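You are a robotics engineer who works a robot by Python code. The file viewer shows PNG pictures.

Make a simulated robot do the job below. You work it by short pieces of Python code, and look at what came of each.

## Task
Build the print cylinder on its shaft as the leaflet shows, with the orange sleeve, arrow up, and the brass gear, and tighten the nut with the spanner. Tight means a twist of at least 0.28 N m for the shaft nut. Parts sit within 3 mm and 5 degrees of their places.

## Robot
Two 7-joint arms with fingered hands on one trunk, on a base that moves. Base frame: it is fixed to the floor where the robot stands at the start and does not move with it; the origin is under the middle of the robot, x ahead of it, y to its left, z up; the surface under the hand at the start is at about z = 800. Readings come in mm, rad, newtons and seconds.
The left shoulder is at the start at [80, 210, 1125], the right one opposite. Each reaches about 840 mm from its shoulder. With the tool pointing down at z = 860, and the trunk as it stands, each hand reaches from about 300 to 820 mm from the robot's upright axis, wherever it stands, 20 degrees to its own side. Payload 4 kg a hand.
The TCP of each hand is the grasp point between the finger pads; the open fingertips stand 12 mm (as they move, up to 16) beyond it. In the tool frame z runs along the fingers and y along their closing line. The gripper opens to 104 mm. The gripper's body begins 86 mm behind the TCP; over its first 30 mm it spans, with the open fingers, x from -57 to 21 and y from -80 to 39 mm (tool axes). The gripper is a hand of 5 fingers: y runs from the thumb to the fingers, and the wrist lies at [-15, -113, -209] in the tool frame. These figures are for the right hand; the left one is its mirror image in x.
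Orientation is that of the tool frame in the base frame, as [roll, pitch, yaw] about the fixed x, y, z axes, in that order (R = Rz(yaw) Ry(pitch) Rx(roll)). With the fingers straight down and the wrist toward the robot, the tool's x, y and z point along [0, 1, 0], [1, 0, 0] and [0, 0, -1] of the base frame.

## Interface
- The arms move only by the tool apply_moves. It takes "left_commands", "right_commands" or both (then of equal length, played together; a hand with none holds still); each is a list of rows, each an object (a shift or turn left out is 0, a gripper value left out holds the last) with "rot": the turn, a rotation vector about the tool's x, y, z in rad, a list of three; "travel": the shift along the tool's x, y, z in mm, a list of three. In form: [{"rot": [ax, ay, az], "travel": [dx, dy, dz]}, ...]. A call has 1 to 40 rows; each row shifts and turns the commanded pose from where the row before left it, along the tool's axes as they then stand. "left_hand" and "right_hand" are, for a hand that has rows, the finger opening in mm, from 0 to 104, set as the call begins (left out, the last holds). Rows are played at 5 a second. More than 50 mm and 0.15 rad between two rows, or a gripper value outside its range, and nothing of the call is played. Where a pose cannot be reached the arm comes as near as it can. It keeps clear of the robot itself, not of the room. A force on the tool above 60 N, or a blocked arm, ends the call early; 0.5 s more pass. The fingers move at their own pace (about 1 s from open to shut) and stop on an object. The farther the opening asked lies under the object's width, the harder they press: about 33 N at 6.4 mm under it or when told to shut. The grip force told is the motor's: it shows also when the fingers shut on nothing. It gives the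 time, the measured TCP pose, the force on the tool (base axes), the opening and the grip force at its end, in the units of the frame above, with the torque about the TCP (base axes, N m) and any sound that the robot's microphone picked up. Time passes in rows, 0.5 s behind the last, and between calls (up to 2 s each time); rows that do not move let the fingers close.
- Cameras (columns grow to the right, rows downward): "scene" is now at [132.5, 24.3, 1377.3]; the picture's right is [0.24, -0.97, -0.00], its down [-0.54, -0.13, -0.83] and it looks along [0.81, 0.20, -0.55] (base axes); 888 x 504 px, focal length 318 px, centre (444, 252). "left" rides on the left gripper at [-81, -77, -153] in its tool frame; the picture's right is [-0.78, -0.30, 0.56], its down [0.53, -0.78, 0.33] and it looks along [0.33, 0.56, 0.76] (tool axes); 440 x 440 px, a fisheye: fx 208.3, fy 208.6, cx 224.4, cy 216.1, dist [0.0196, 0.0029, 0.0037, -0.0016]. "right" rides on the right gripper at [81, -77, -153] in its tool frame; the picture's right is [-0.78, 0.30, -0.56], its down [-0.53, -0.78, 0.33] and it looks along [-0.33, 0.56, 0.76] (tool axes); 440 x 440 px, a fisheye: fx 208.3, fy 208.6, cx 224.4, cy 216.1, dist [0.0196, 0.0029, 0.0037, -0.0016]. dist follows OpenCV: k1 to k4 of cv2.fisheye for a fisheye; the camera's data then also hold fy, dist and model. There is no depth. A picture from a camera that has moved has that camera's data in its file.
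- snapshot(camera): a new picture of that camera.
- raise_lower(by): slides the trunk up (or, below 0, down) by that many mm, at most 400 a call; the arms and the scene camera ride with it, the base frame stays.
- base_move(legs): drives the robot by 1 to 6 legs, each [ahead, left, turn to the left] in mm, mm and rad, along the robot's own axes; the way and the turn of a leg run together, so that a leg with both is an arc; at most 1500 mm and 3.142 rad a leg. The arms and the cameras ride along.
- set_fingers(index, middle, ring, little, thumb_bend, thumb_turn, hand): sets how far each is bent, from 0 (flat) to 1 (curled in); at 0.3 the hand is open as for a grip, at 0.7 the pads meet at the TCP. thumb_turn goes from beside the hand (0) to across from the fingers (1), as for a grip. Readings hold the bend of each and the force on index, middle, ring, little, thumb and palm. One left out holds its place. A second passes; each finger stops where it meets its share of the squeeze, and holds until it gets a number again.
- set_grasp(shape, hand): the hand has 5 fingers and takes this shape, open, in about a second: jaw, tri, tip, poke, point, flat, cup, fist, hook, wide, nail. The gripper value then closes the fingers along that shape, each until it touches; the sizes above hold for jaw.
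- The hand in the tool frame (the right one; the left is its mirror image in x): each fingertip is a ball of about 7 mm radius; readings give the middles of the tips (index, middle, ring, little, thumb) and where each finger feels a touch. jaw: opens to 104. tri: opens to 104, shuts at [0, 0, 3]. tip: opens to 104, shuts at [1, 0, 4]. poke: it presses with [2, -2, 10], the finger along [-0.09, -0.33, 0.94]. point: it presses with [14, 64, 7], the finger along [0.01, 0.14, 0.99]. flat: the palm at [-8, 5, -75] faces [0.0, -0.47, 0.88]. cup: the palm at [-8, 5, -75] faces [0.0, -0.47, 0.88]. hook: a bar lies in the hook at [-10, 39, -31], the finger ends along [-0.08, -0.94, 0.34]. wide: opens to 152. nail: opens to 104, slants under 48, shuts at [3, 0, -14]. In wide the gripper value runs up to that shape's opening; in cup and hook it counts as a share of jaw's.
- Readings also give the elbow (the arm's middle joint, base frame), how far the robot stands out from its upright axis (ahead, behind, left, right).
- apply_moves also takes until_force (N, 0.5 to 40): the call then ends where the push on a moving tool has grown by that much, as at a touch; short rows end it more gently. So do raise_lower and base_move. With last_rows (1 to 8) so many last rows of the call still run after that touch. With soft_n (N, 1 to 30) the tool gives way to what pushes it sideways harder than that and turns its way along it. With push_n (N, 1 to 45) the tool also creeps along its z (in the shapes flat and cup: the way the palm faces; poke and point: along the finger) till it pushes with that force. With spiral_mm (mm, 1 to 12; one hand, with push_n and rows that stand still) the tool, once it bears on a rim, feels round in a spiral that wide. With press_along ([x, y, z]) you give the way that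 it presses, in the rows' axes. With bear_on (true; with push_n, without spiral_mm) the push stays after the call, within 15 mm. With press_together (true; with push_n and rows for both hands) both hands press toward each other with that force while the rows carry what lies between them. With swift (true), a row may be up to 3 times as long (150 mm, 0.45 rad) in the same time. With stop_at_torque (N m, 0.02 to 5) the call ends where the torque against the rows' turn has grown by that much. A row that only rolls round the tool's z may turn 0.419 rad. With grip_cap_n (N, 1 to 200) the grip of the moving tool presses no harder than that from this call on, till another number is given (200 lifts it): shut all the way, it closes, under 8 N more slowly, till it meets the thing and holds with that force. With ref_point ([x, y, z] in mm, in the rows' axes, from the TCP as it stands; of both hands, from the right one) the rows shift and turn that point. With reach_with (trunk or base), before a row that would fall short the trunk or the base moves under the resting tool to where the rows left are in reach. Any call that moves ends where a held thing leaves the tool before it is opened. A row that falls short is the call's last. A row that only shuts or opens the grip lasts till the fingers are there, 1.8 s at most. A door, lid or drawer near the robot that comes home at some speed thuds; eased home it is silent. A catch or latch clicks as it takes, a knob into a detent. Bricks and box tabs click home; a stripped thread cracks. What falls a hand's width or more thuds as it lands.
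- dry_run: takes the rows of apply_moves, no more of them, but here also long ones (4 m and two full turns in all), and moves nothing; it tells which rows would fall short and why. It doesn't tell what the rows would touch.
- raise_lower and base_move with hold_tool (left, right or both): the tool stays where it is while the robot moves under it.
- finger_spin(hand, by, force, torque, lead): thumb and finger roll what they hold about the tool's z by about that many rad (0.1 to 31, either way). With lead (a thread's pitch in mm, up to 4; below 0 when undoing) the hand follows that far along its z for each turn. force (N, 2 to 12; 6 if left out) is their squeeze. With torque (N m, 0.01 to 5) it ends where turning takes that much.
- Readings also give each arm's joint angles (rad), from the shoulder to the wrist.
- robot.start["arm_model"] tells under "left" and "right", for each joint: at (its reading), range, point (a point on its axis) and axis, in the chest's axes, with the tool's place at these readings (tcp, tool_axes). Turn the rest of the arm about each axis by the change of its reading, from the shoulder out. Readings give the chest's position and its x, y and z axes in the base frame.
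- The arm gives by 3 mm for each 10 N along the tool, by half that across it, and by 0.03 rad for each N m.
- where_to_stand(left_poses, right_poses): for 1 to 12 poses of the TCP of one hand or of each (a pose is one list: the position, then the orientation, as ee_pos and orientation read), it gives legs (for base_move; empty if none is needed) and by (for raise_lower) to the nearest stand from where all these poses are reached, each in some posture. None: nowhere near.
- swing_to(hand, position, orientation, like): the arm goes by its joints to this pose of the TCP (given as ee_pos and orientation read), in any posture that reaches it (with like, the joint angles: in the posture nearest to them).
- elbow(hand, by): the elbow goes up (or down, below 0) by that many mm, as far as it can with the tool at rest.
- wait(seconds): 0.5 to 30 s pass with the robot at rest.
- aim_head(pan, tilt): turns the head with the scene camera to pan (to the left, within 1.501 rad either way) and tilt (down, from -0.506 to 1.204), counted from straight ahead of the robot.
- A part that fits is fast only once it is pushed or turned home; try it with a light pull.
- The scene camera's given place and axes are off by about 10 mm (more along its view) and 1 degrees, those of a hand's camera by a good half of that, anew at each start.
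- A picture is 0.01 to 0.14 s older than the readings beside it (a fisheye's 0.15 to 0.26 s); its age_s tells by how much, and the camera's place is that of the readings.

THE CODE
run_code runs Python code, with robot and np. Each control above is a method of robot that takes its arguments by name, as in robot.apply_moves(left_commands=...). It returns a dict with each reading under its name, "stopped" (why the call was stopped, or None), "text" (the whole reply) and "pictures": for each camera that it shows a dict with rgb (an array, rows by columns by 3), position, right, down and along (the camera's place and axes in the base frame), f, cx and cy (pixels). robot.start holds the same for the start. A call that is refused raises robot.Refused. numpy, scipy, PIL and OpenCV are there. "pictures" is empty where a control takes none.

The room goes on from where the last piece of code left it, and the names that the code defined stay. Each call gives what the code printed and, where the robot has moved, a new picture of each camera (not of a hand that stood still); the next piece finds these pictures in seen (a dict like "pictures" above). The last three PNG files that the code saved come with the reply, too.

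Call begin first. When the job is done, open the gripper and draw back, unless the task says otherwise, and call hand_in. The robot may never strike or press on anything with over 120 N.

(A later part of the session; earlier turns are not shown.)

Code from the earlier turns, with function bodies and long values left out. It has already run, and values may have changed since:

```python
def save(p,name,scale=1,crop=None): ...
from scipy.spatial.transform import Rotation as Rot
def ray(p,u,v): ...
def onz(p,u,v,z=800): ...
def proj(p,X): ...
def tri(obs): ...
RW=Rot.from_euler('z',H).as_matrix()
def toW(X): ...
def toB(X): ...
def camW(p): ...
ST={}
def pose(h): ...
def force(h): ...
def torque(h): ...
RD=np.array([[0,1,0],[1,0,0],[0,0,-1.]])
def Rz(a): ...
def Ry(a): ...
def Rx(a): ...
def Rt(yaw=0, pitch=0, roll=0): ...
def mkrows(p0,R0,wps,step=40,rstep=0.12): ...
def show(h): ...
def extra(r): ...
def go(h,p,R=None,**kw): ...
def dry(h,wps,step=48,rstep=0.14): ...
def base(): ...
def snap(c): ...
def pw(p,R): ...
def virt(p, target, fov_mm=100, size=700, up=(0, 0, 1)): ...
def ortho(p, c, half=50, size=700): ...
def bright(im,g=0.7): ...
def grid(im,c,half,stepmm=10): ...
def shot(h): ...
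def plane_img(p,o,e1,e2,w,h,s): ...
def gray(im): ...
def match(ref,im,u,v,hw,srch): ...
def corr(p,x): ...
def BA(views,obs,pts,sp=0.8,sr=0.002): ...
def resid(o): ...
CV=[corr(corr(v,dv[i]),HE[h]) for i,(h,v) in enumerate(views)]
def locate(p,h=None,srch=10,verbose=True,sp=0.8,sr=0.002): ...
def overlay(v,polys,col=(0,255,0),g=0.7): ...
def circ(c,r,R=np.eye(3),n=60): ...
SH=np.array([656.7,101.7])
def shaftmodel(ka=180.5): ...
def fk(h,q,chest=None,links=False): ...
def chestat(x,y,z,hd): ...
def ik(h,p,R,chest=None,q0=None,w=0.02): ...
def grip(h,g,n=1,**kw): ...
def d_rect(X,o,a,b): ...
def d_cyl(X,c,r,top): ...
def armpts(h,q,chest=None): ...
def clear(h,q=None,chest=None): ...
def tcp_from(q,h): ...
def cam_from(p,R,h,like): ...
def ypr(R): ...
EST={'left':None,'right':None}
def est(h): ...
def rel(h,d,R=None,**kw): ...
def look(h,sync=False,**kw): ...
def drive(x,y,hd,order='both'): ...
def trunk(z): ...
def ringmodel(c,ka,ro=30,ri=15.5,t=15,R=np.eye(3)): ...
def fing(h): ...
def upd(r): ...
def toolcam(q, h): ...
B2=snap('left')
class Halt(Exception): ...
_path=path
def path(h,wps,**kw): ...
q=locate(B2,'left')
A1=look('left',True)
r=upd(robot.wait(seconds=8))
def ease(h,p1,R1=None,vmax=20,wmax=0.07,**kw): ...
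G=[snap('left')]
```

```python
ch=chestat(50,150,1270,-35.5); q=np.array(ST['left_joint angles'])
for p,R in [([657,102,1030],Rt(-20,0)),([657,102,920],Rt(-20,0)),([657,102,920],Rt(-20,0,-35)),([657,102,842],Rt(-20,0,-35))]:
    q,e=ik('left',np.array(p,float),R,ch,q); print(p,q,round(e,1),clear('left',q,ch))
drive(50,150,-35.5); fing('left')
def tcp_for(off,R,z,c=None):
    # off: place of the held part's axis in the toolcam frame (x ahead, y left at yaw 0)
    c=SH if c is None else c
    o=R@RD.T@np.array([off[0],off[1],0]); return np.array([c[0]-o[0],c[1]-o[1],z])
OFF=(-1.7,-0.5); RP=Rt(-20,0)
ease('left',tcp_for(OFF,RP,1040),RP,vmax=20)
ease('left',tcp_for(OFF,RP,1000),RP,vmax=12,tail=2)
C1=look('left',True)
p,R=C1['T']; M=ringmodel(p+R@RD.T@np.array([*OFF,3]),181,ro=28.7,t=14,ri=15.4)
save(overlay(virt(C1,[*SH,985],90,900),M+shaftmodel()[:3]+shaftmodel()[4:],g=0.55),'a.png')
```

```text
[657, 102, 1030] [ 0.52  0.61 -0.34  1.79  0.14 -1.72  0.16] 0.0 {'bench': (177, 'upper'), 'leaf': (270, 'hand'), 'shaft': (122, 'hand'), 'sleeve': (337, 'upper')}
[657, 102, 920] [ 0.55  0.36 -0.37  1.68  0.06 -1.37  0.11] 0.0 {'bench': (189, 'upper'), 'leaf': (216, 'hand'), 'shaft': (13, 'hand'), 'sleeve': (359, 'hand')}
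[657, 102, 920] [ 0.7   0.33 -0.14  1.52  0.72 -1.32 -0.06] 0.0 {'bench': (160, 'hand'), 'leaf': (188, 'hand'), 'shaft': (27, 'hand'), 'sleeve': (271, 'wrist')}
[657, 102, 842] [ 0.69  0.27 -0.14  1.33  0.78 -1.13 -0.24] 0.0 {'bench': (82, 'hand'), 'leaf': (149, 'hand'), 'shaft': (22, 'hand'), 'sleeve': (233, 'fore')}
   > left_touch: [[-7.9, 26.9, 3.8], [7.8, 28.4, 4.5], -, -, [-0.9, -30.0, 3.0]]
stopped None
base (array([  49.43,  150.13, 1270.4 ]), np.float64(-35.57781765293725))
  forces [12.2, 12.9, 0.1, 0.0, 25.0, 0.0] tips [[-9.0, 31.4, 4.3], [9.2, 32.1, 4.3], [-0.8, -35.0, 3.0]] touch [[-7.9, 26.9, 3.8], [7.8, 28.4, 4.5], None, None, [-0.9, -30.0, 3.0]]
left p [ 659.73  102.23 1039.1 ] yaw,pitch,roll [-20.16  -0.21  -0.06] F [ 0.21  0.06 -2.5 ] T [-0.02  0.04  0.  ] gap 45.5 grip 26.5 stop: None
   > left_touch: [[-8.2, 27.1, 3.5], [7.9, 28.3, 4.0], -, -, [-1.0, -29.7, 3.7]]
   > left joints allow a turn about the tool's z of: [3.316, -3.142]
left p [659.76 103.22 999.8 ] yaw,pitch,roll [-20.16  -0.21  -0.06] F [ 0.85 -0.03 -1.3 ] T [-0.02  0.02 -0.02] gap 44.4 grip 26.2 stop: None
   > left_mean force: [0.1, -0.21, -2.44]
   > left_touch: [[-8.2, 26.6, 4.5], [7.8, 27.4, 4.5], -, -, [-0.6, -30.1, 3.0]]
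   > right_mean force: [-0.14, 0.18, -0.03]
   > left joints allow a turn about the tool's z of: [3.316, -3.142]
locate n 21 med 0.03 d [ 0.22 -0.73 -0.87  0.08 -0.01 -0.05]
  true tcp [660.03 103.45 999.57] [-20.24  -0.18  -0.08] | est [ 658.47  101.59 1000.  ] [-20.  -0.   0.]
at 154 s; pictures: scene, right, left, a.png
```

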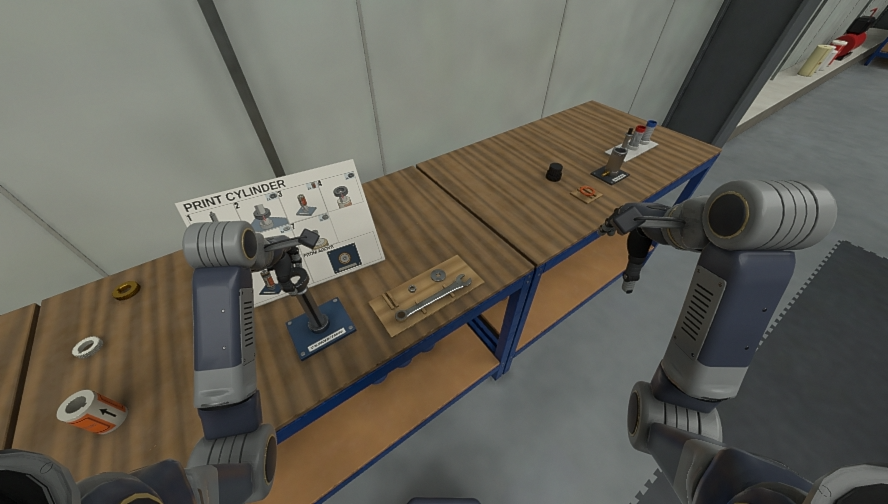

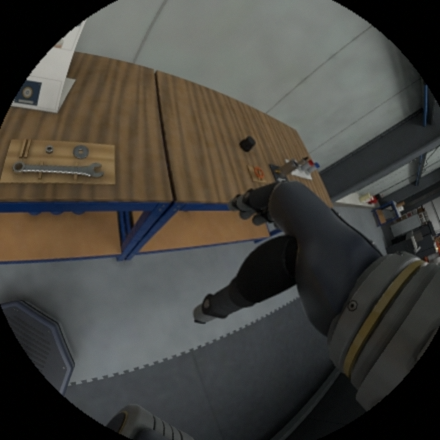

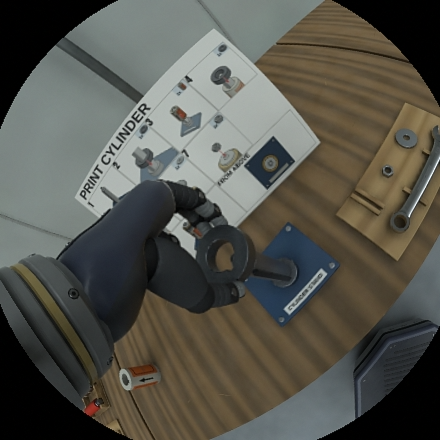

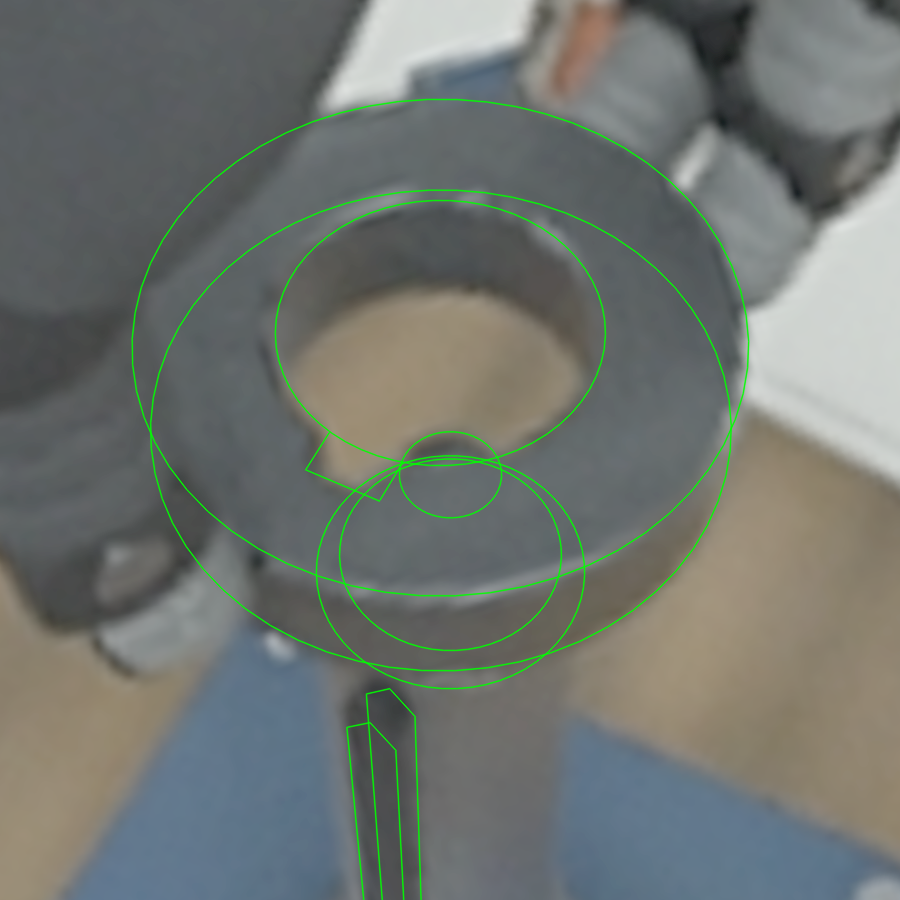

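```python
OFF=(-2.0,-0.2)
go('left',tcp_for(OFF,RP,980),RP,step=5,tail=2,until_force=4)
C1=look('left',True)
go('left',tcp_for(OFF,RP,978),RP,step=5,tail=1)
r=go('left',tcp_for(OFF,RP,945),RP,step=1.5,until_force=5); fing('left')
C2=look('left')
save(np.hstack([overlay(virt(c,[*SH,970],90,700),shaftmodel()[:1],g=0.55) for c in(C1,C2)]),'a.png')
```

```text
left p [657.77 100.53 978.4 ] yaw,pitch,roll [-19.59   0.32   0.4 ] F [-0.93 -0.18 -2.6 ] T [ 0.01 -0.02  0.01] gap 44.4 grip 24.3 stop: None
   > left_mean force: [-0.19, -0.06, -2.59]
   > left_touch: [[-7.3, 26.6, 3.9], [7.4, 26.8, 4.1], -, -, [-0.2, -30.1, 3.8]]
   > right_mean force: [-0.22, 0.22, -0.06]
   > left joints allow a turn about the tool's z of: [3.316, -3.142]
locate n 22 med 0.03 d [-0.76 -0.38 -0.8   0.08 -0.07  0.02]
  true tcp [659.1  101.89 979.97] [-19.74   0.3    0.26] | est [658.65 101.2  980.  ] [-20.  -0.   0.]
left p [660.47 101.15 976.2 ] yaw,pitch,roll [-19.7    0.03  -0.11] F [ 0.2  -0.36 -2.9 ] T [ 0.    0.01 -0.03] gap 44.4 grip 24.8 stop: None
   > left_touch: [[-7.9, 26.8, 4.1], [6.5, 26.4, 4.4], -, -, [-0.3, -30.0, 2.7]]
   > left joints allow a turn about the tool's z of: [3.316, -3.142]
left p [657.35 100.82 945.8 ] yaw,pitch,roll [-19.93  -0.15  -0.11] F [-0.13  2.48 -1.1 ] T [-0.02  0.04 -0.04] gap 44.9 grip 25.7 stop: None
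   > left_touch: [[-7.7, 27.5, 4.0], [7.7, 26.4, 3.9], -, -, [1.3, -31.2, 3.2]]
   > left joints allow a turn about the tool's z of: [3.316, -3.142]
  forces [11.8, 13.3, 0.0, 0.0, 25.2, 0.0] tips [[-9.0, 30.8, 3.8], [8.0, 31.6, 3.8], [0.5, -34.6, 3.5]] touch [[-7.7, 27.5, 4.0], [7.7, 26.4, 3.9], None, None, [1.3, -31.2, 3.2]]
locate n 23 med 0.03 d [-0.26 -0.61 -0.95  0.11 -0.01  0.01]
  true tcp [658.58 100.06 946.59] [-19.78  -0.06  -0.1 ] | est [658.65 101.2  945.  ] [-20.  -0.   0.]
at 161 s; pictures: scene, left, a.png
```

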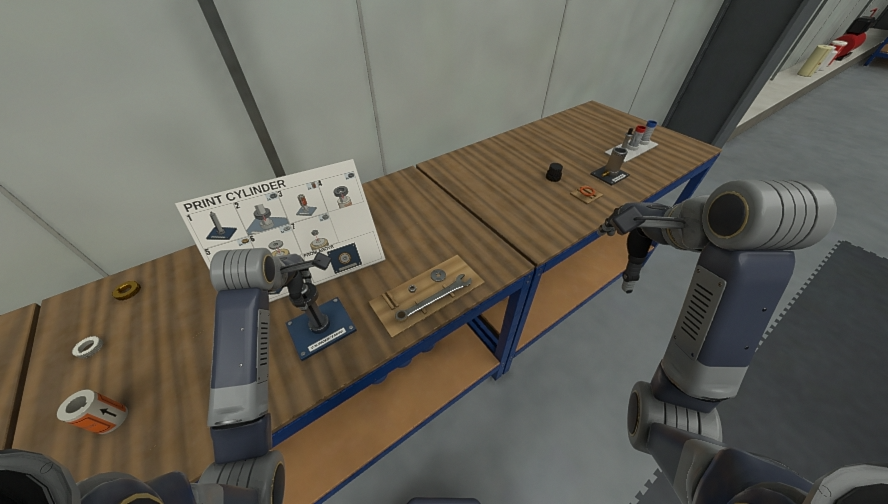

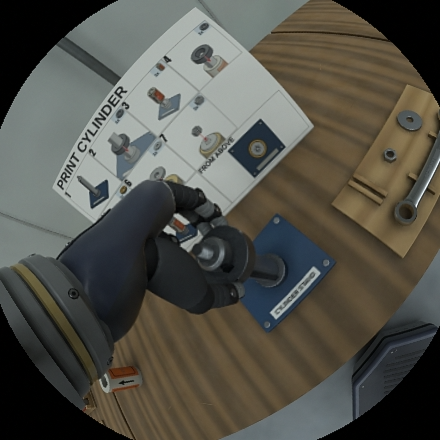

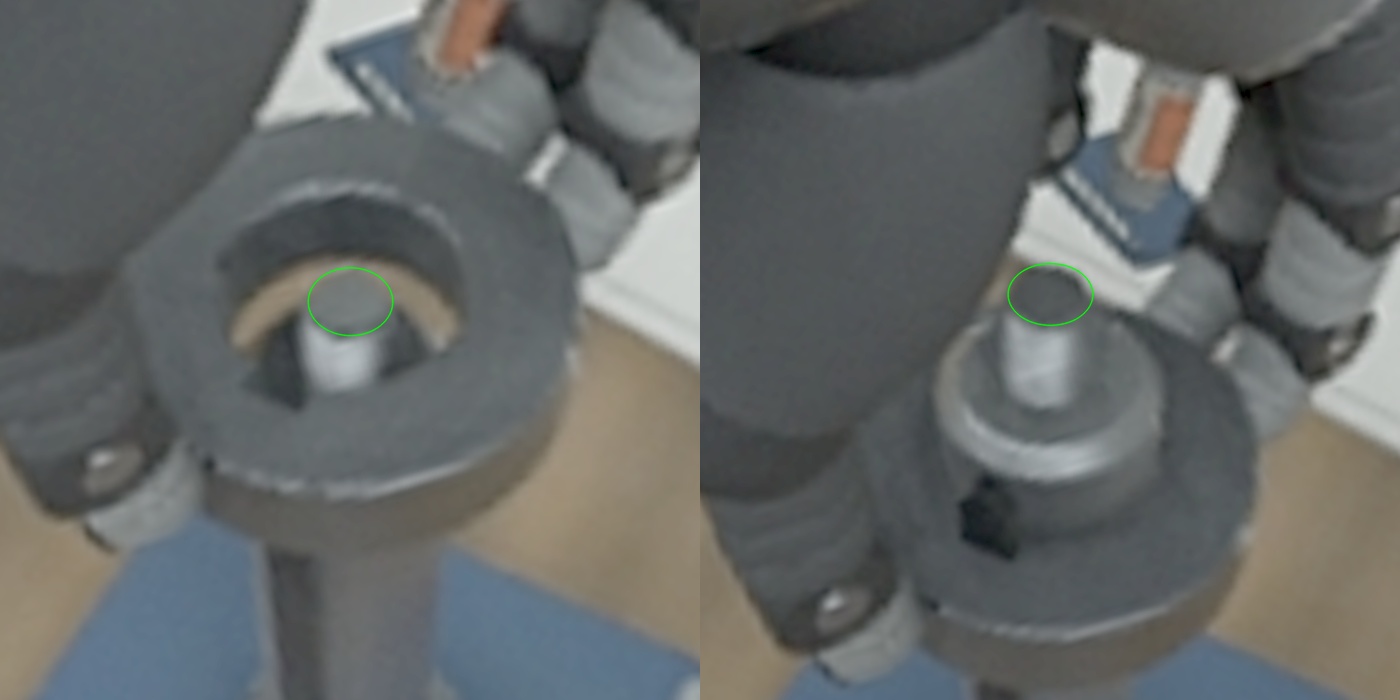

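```python
def meanF(h):
    m=ST.get(h+'_mean force'); return (np.array(m)@RW) if m is not None else force(h)
rel('left',[0,1.0,-15],step=3,until_force=6,tail=2)
grip('left',40,2,grip_cap_n=16)
p0,R0=est('left'); piv=p0+R0@np.array([0,-1.5,4.])
for a in (7,14,21,28,35):
    R=R0@Rot.from_euler('y',-a,degrees=True).as_matrix()
    if a==7: print(R.T@[0,0,1])
    assert (R.T@[0,0,1])[0]*1!=0
    break
for sg in (1,-1): print(sg,(R0@Rot.from_euler('y',sg*35,degrees=True).as_matrix()).T@[0,0,1])
```

```text
left p [659.22 101.61 930.  ] yaw,pitch,roll [-19.93  -0.15  -0.17] F [-1.21 -0.32 -1.7 ] T [ 0.01 -0.01 -0.03] gap 45.1 grip 26.0 stop: None
   > left_mean force: [0.29, 1.06, -1.84]
   > left_touch: [[-8.3, 26.6, 4.6], [7.7, 26.7, 4.1], -, -, [-2.2, -31.5, 3.9]]
   > right_mean force: [-0.02, -0.31, 0.28]
   > left joints allow a turn about the tool's z of: [3.142, -2.967]
[-0.12  0.   -0.99]
1 [ 0.57  0.   -0.82]
-1 [-0.57  0.   -0.82]
at 163 s; pictures: scene, left
```

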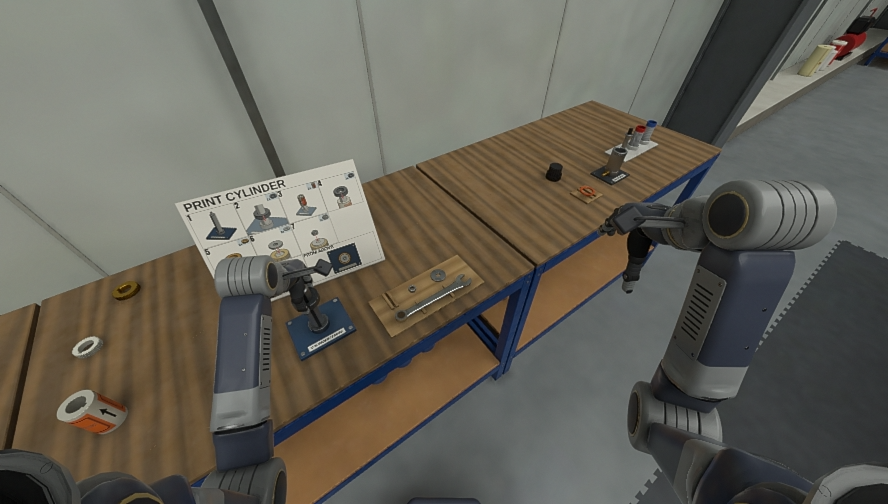

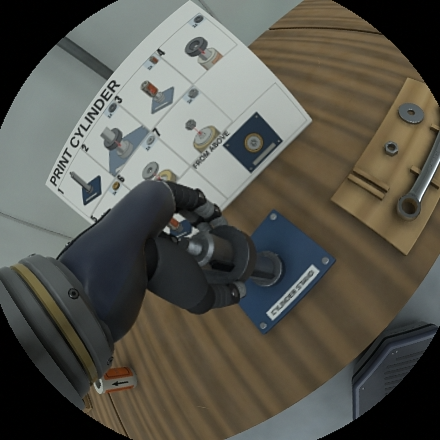

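```python
fing('left')
for a in (7,14,21,28,35):
    R=R0@Rot.from_euler('y',-a,degrees=True).as_matrix()
    r=go('left',piv-R@np.array([0,-1.5,4.]),R,rstep=0.03,tail=2,until_force=10,quiet=True)
    print(a,pose('left')[0],meanF('left'),torque('left'),r['stopped']); fing('left')
    if r['stopped']: break
C2=look('left')
save(overlay(virt(C2,[*SH,940],130,800),shaftmodel()[:1],g=0.55),'a.png')
```

```text
forces [8.7, 9.7, 0.0, 0.1, 17.5, 0.0] tips [[-7.8, 30.8, 3.3], [8.0, 31.6, 3.8], [-0.6, -35.8, 3.1]] touch [[-7.2, 27.2, 3.2], [6.4, 27.4, 4.1], None, None, [-1.1, -30.8, 2.9]]
7 [659.56 101.25 930.4 ] [-0.47 -1.8  -2.86] [ 0.06 -0.03 -0.03] None
  forces [8.0, 8.8, 0.0, 0.0, 15.7, 0.0] tips [[-9.0, 30.7, 3.8], [8.7, 30.9, 3.9], [0.5, -36.4, 2.6]] touch [[-8.1, 25.9, 4.3], [7.2, 26.3, 4.4], None, None, [0.1, -30.8, 3.3]]
14 [659.58 101.82 930.1 ] [ 0.71 -3.15 -1.35] [ 0.1  -0.02 -0.05] None
  forces [8.5, 9.5, 0.0, 0.0, 15.6, 0.0] tips [[-8.6, 30.9, 3.7], [8.7, 30.9, 3.9], [0.5, -36.4, 2.6]] touch [[-7.7, 25.6, 4.3], [7.2, 27.3, 3.9], None, None, [-1.4, -31.1, 2.5]]
21 [660.63 101.71 930.6 ] [ 0.33 -1.74 -1.22] [ 0.11 -0.09 -0.06] None
  forces [8.3, 9.4, 0.1, 0.0, 15.9, 0.0] tips [[-8.6, 30.9, 3.7], [8.7, 30.9, 3.9], [-1.2, -35.5, 3.1]] touch [[-6.7, 26.2, 4.0], [7.3, 27.1, 4.1], None, None, [-0.6, -30.9, 2.6]]
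28 [660.71 101.92 930.6 ] [ 0.76 -1.86 -1.63] [ 0.1  -0.07 -0.01] None
  forces [8.6, 10.2, 0.1, 0.0, 15.9, 0.1] tips [[-7.3, 30.4, 4.0], [8.7, 30.9, 3.9], [0.0, -35.6, 2.5]] touch [[-7.3, 26.8, 4.4], [7.0, 26.8, 4.2], None, None, [-1.2, -31.0, 3.1]]
35 [659.41 103.31 929.6 ] [ 1.44 -2.92 -0.21] [ 0.1  -0.05  0.  ] None
  forces [9.2, 10.3, 0.0, 0.1, 15.9, 0.0] tips [[-7.3, 30.4, 4.0], [8.7, 30.9, 3.9], [0.0, -35.6, 2.5]] touch [[-7.2, 27.3, 3.7], [8.4, 26.8, 4.4], None, None, [-1.8, -31.7, 3.4]]
locate n 24 med 0.05 d [-1.06 -0.21  0.95 -0.14  0.05  0.11]
  true tcp [659.91 103.36 930.48] [-19.73   0.01 -34.76] | est [659.43 104.36 929.28] [-20.  -0. -35.]
at 171 s; pictures: scene, left, a.png
```

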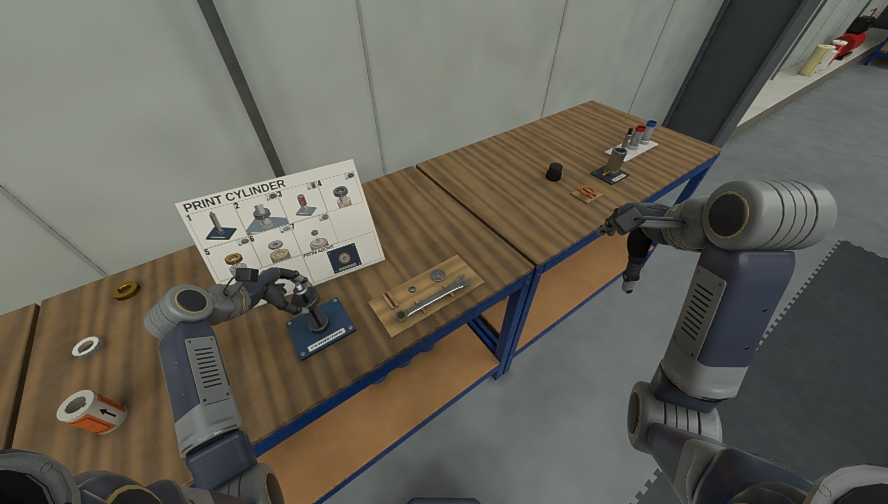

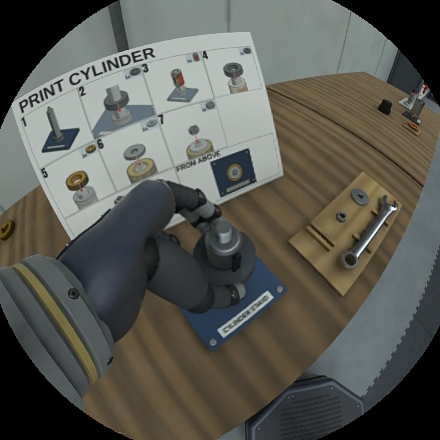

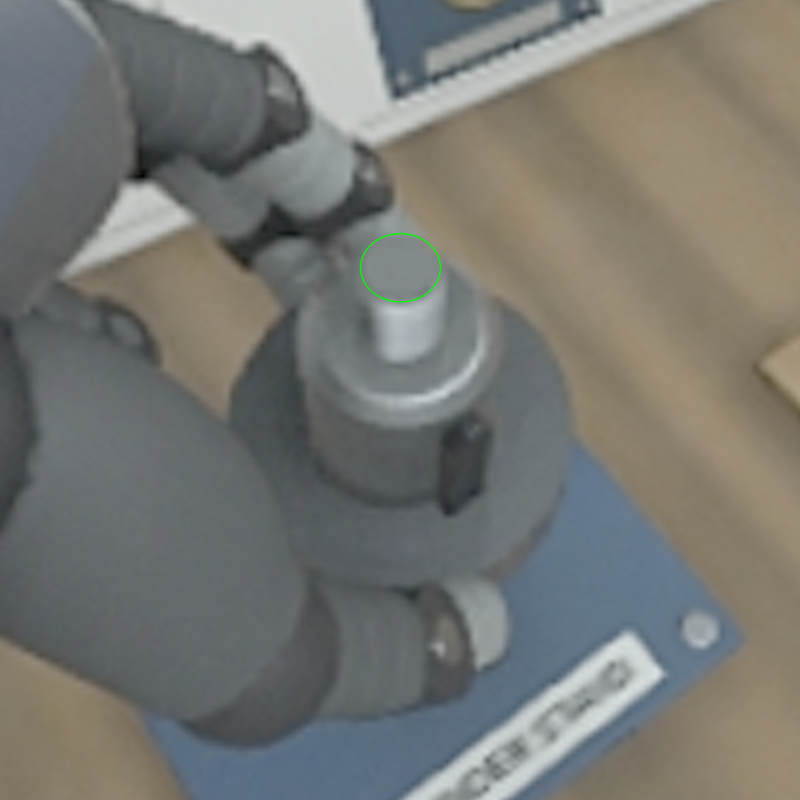

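```python
R=R0@Rot.from_euler('y',-33,degrees=True).as_matrix()
go('left',piv-R@np.array([0,-1.5,4.])+[0.2,-1,0],R,rstep=0.03,tail=2,quiet=True); print(meanF('left'),torque('left'))
for dz in (25,25,25,22):
    r=rel('left',[0,0,-dz],step=2.5,until_force=6,tail=2); fing('left')
    if r['stopped']: break
C2=look('left')
save(overlay(virt(C2,[*SH,860],160,800),shaftmodel()[:1],g=0.55),'a.png')
```

```text
[ 0.8  -0.77 -0.38] [ 0.07 -0.09  0.  ]
left p [658.96 102.47 905.7 ] yaw,pitch,roll [-20.11   0.08 -32.83] F [ 2.97 -2.43  2.3 ] T [ 0.05 -0.06  0.  ] gap 49.1 grip 16.2 stop: None
   > left_mean force: [0.7, -3.07, 2.05]
   > left_touch: [[-7.3, 26.9, 3.9], [7.3, 26.3, 3.8], -, -, [-0.4, -30.7, 2.5]]
   > right_mean force: [-0.43, 0.17, 0.14]
   > left joints allow a turn about the tool's z of: [1.92, -1.745]
  forces [9.0, 10.5, 0.0, 0.0, 15.2, 0.0] tips [[-7.3, 30.4, 4.0], [8.7, 30.9, 3.9], [-1.0, -35.3, 2.5]] touch [[-7.3, 26.9, 3.9], [7.3, 26.3, 3.8], None, None, [-0.4, -30.7, 2.5]]
left p [659.82 102.87 878.1 ] yaw,pitch,roll [-20.07  -0.22 -32.95] F [ 0.76 -0.66  0.7 ] T [ 0.04 -0.04 -0.02] gap 48.9 grip 15.8 stop: None
   > left_mean force: [0.12, -1.42, 0.89]
   > left_touch: [[-7.5, 25.8, 4.5], [7.6, 27.1, 3.1], -, -, [-0.4, -30.9, 2.3]]
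   > right_mean force: [0.25, -0.01, 0.22]
   > left joints allow a turn about the tool's z of: [1.745, -2.094]
  forces [7.7, 9.1, 0.0, 0.1, 15.8, 0.1] tips [[-8.9, 30.9, 3.9], [8.9, 30.7, 4.4], [-1.0, -35.3, 2.5]] touch [[-7.5, 25.8, 4.5], [7.6, 27.1, 3.1], None, None, [-0.4, -30.9, 2.3]]
left p [659.17 102.54 853.4 ] yaw,pitch,roll [-20.07  -0.22 -32.95] F [ 0.82 -0.87 -0.1 ] T [ 0.06 -0.04  0.  ] gap 49.2 grip 15.5 stop: None
   > left_mean force: [0.08, -1.95, 0.6]
   > left_touch: [[-8.9, 27.6, 3.6], [8.1, 27.4, 4.2], -, -, [-1.2, -31.7, 3.7]]
   > right_mean force: [-0.02, 0.19, 0.09]
   > left joints allow a turn about the tool's z of: [1.571, -2.793]
  forces [7.6, 8.8, 0.1, 0.0, 15.3, 0.0] tips [[-9.4, 30.7, 4.3], [8.9, 30.7, 4.4], [-1.0, -35.3, 2.5]] touch [[-8.9, 27.6, 3.6], [8.1, 27.4, 4.2], None, None, [-1.2, -31.7, 3.7]]
left p [659.12 103.03 842.2 ] yaw,pitch,roll [-20.1    0.27 -32.89] F [ 0.21 -2.41  0.5 ] T [ 0.   -0.09 -0.01] gap 48.8 grip 16.2 stop: stopped in row 8 (left hand): the force on the tool changed by as much as was asked; the commanded pose now lies on the row's line, as far along as the tool got
   > left_touch: [[-8.3, 27.1, 3.8], [7.8, 27.2, 3.9], -, -, [-1.6, -31.1, 3.0]]
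   > left joints allow a turn about the tool's z of: [1.571, -2.618]
   > stopped in row 8 (left hand): the force on the tool changed by as much as was asked; the commanded pose now lies on the row's line, as far along as the tool got
  forces [8.6, 8.6, 0.0, 0.1, 15.8, 0.0] tips [[-9.4, 31.1, 4.8], [8.9, 30.7, 4.4], [-1.0, -35.3, 2.5]] touch [[-8.3, 27.1, 3.8], [7.8, 27.2, 3.9], None, None, [-1.6, -31.1, 3.0]]
locate n 17 med 0.07 d [-0.22 -0.92 -0.43 -0.08  0.06  0.05]
  true tcp [660.23 104.14 843.09] [-20.33   0.13 -32.88] | est [659.12 103.03 842.2 ] [-20.1    0.27 -32.89]
at 182 s; pictures: scene, left, a.png
```

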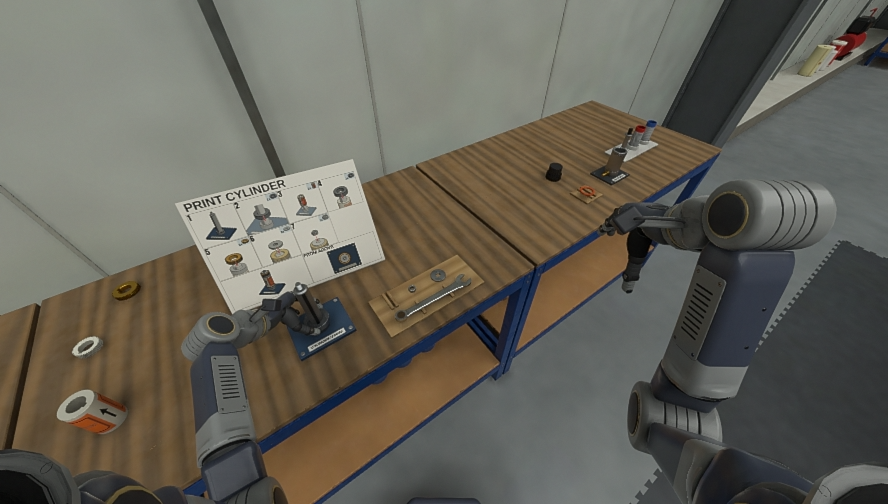

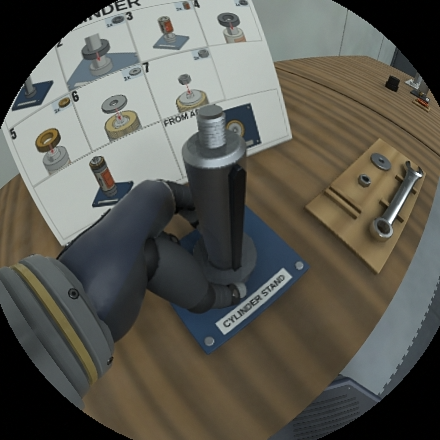

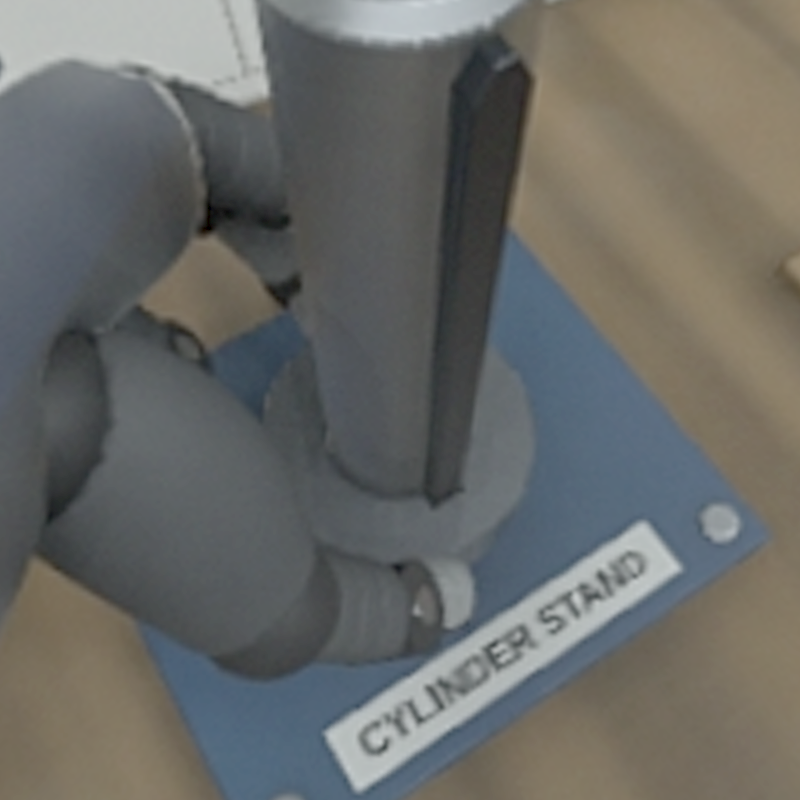

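```python
grip('left',80,4,grip_cap_n=200)
p,R=est('left')
go('left',p-R[:,2]*40+[3,10,0],R,step=8,until_force=6)
ease('left',[690,230,960],Rt(-20,10,-10),tail=2)
D1=look('left',True)
M=ringmodel([*SH,844],181,ro=28.7,t=14,ri=15.4)
save(overlay(virt(D1,[*SH,840],100,800),M,g=0.55),'a.png')
ease('left',[720,500,1020],Rt(-20,0),tail=2)
print(clear('left'))
D2=look('left',True)
save(grid(bright(ortho(D2,[698,533,890],50,800)),[698,533],50),'b.png')
```

```text
left p [669.46 132.63 874.4 ] yaw,pitch,roll [-20.16   0.17 -32.95] F [ 0.49 -0.09 -0.2 ] T [ 0.01 -0.   -0.01] gap 80.3 grip 0.1 stop: None
   > left joints allow a turn about the tool's z of: [1.571, -2.793]
left p [689.35 229.78 959.  ] yaw,pitch,roll [-19.97   9.74 -10.12] F [ 0.19 -0.78  0.8 ] T [-0.01  0.   -0.01] gap 80.3 grip 0.2 stop: None
   > left_mean force: [-0.03, -0.09, -0.37]
   > right_mean force: [0.17, 0.0, -0.17]
   > left joints allow a turn about the tool's z of: [2.967, -3.665]
locate n 26 med 0.02 d [-0.6   0.28  0.66  0.02  0.06 -0.  ]
  true tcp [689.45 230.51 959.29] [-19.99   9.64 -10.11] | est [690. 230. 960.] [-20.  10. -10.]
left p [ 718.18  501.46 1017.1 ] yaw,pitch,roll [-19.53   0.09  -0.06] F [ 0.69 -0.45 -0.5 ] T [0.01 0.01 0.01] gap 80.3 grip 0.0 stop: None
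   > left_mean force: [0.0, -0.05, -0.17]
   > right_mean force: [0.04, 0.14, -0.21]
   > left joints allow a turn about the tool's z of: [1.047, -2.967]
{'bench': (215, 'upper'), 'leaf': (338, 'hand'), 'shaft': (316, 'upper'), 'sleeve': (196, 'hand')}
locate n 17 med 0.03 d [-0.29 -0.28  0.83  0.1  -0.07 -0.03]
  true tcp [ 719.15  501.3  1018.79] [-19.59   0.26   0.06] | est [ 720.  500. 1020.] [-20.  -0.   0.]
at 195 s; pictures: scene, left, a.png, b.png
```

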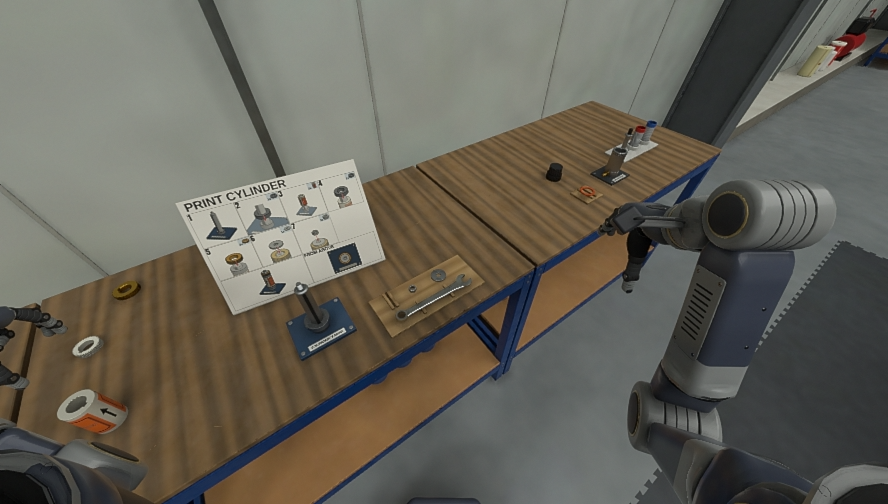

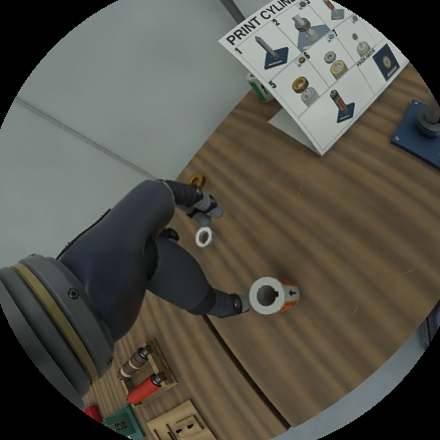

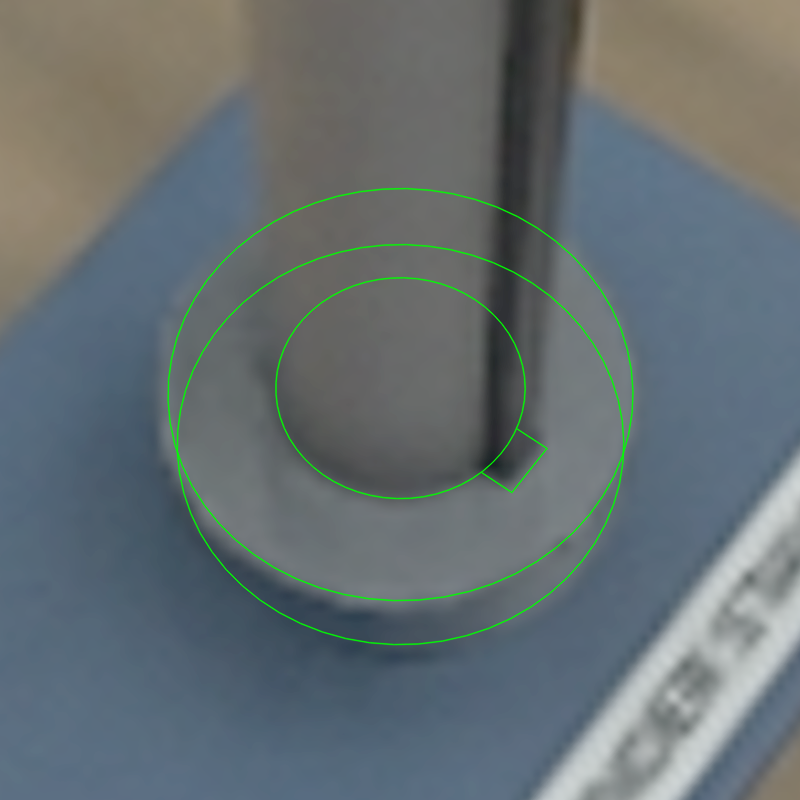

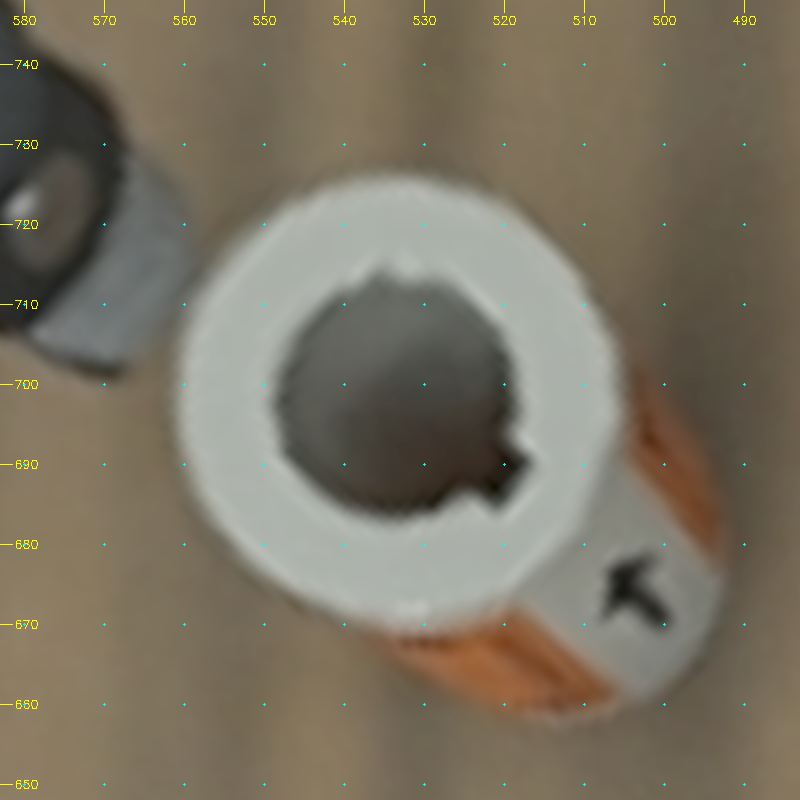

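```python
q=np.array(ST['left_joint angles'])
for p,R in [([698,533,940],Rt(15,0)),([698,533,880],Rt(15,0)),([698,500,1000],Rt(15,0)),([657,102,1075],Rt(-36,0)),([657,102,920],Rt(-36,0))]:
    q,e=ik('left',np.array(p,float),R,None,q); print(p,q,round(e,1),clear('left',q))
ease('left',[698.2,533.2,930],Rt(15,0),tail=2)
print(ST['left_joint angles'],clear('left'))
D3=look('left',True)
M=ringmodel([698.2,533.2,890],231.7,ro=28,t=90,ri=15.4)
save(np.hstack([overlay(virt(a,[698,533,865],130,600),M) for a in (D2,D3,CV[7])]),'a.png')
```

```text
[698, 533, 940] [ 1.17  0.62  0.09  1.36  0.17 -1.37 -0.35] 0.0 {'bench': (186, 'upper'), 'leaf': (310, 'cam'), 'shaft': (304, 'cam'), 'sleeve': (117, 'hand')}
[698, 533, 880] [ 1.16  0.54  0.09  1.26  0.19 -1.19 -0.39] 0.0 {'bench': (151, 'hand'), 'leaf': (283, 'cam'), 'shaft': (289, 'cam'), 'sleeve': (57, 'hand')}
[698, 500, 1000] [ 1.11  0.67  0.06  1.5   0.13 -1.55 -0.25] 0.0 {'bench': (187, 'upper'), 'leaf': (323, 'cam'), 'shaft': (296, 'upper'), 'sleeve': (177, 'hand')}
[657, 102, 1075] [ 0.52  0.75 -0.23  1.75  0.35 -1.83 -0.1 ] 0.0 {'bench': (188, 'upper'), 'leaf': (286, 'hand'), 'shaft': (166, 'hand'), 'sleeve': (326, 'upper')}
[657, 102, 920] [ 0.55  0.38 -0.26  1.64  0.27 -1.38 -0.25] 0.0 {'bench': (186, 'upper'), 'leaf': (209, 'hand'), 'shaft': (13, 'hand'), 'sleeve': (351, 'hand')}
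left p [695.78 531.45 930.4 ] yaw,pitch,roll [14.85 -0.44 -0.11] F [0.5  0.06 0.3 ] T [ 0.02 -0.02  0.04] gap 80.3 grip 0.0 stop: None
   > left_mean force: [-0.2, 0.57, -0.24]
   > right_mean force: [-0.08, -0.19, 0.23]
   > left joints allow a turn about the tool's z of: [1.571, -2.269]
[1.192, 0.599, 0.058, 1.351, 0.194, -1.349, -0.354] {'bench': (188, 'upper'), 'leaf': (310, 'cam'), 'shaft': (303, 'cam'), 'sleeve': (108, 'hand')}
locate: too few 0
  true tcp [696.45 532.3  928.55] [14.8  -0.46 -0.14] | est [698.2 533.2 930. ] [15. -0.  0.]
at 198 s; pictures: scene, left, a.png
```

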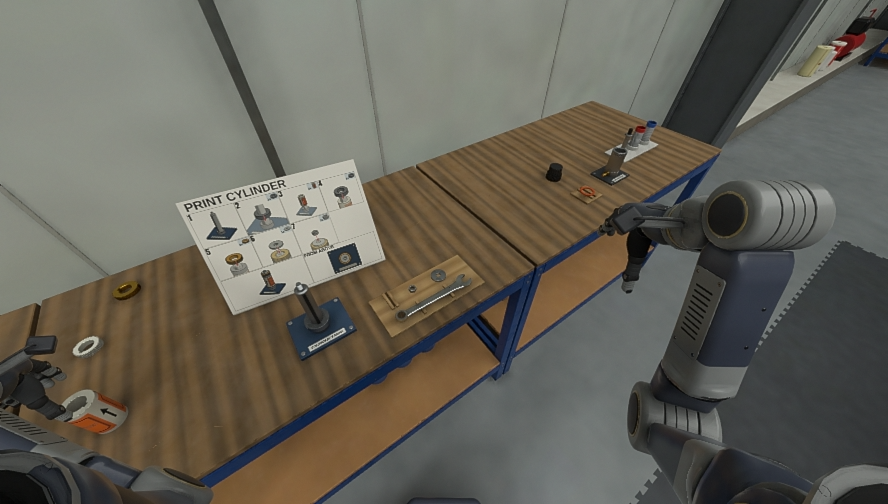

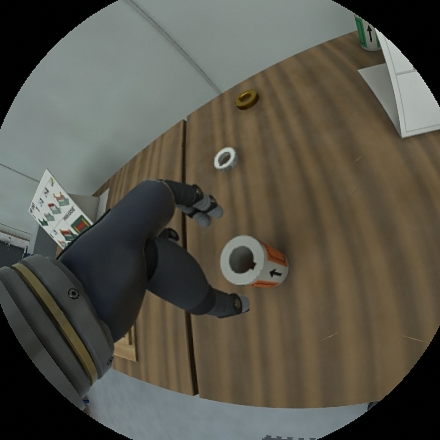

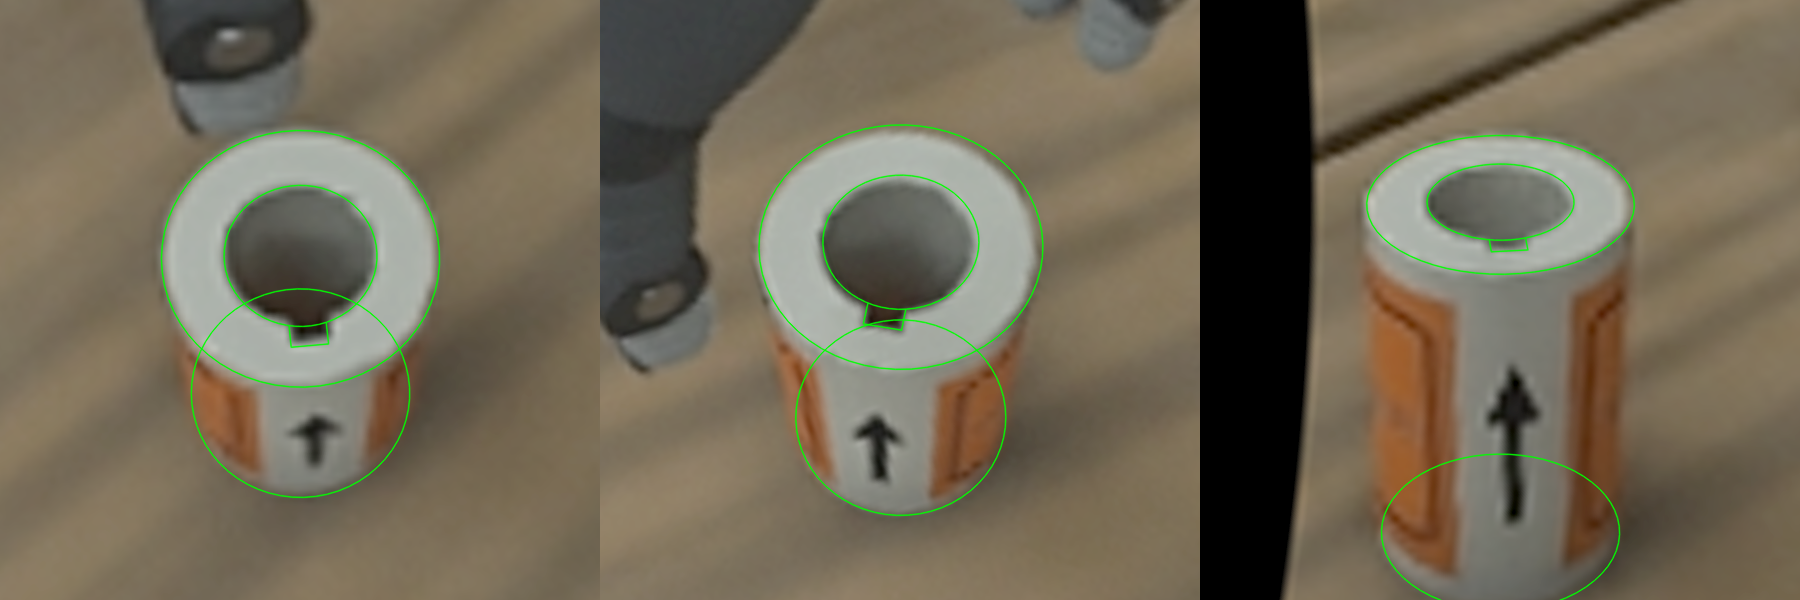

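```python
EST['left']=(np.array([696.3,532,929.3]),Rt(14.8,-0.4,-0.1))
go('left',[698.2,533.2,905],Rt(15,0),step=10)
go('left',[698.2,533.2,880],Rt(15,0),step=5,until_force=3)
r=grip('left',40,6,grip_cap_n=24); show('left'); fing('left')
G=[snap('left')]
rel('left',[0,0,10],step=3,tail=3); fing('left')
G.append(snap('left'))
Mt=ringmodel([0,0,10],216.7,ro=28,t=90,ri=15.4)
save(np.hstack([grid(bright(ortho(toolcam(b,'left'),[0,0,10],45,720),0.7),[0,0],45,5) for b in G]),'a.png')
```

```text
left p [699.19 532.05 906.9 ] yaw,pitch,roll [14.79 -0.09  0.29] F [ 0.86  0.4  -0.7 ] T [-0.01  0.02 -0.01] gap 80.3 grip 0.0 stop: None
   > left joints allow a turn about the tool's z of: [1.571, -2.269]
left p [697.62 531.39 880.3 ] yaw,pitch,roll [14.8  -0.21  0.29] F [ 0.91 -0.38 -0.7 ] T [-0.02 -0.02  0.  ] gap 80.3 grip 0.0 stop: None
   > left joints allow a turn about the tool's z of: [1.396, -2.094]
left p [697.83 531.6  880.5 ] yaw,pitch,roll [14.79 -0.09  0.29] F [-0.12  0.71  0.  ] T [-0.02 -0.05 -0.04] gap 44.1 grip 21.4 stop: None
  forces [9.9, 9.3, 0.0, 0.0, 18.6, 0.0] tips [[-8.1, 29.0, 3.7], [9.0, 29.8, 3.5], [-0.8, -32.6, 2.9]] touch [[-6.7, 25.1, 4.3], [8.2, 26.0, 4.8], None, None, [0.1, -28.2, 3.0]]
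left p [699.56 532.39 891.5 ] yaw,pitch,roll [14.79 -0.09  0.29] F [-0.47  0.93 -3.2 ] T [-0.01 -0.02 -0.02] gap 43.7 grip 19.9 stop: None
   > left_mean force: [0.19, -0.02, -1.87]
   > left_touch: [[-6.8, 25.7, 4.0], [7.8, 26.2, 3.5], -, -, [-0.9, -28.2, 2.4]]
   > right_mean force: [0.22, 0.38, 0.09]
   > left joints allow a turn about the tool's z of: [1.396, -2.269]
  forces [8.9, 9.8, 0.0, 0.0, 18.7, 0.0] tips [[-7.4, 30.2, 4.0], [9.0, 29.8, 3.5], [-1.3, -33.0, 3.6]] touch [[-6.8, 25.7, 4.0], [7.8, 26.2, 3.5], None, None, [-0.9, -28.2, 2.4]]
at 205 s; pictures: scene, left, a.png
```

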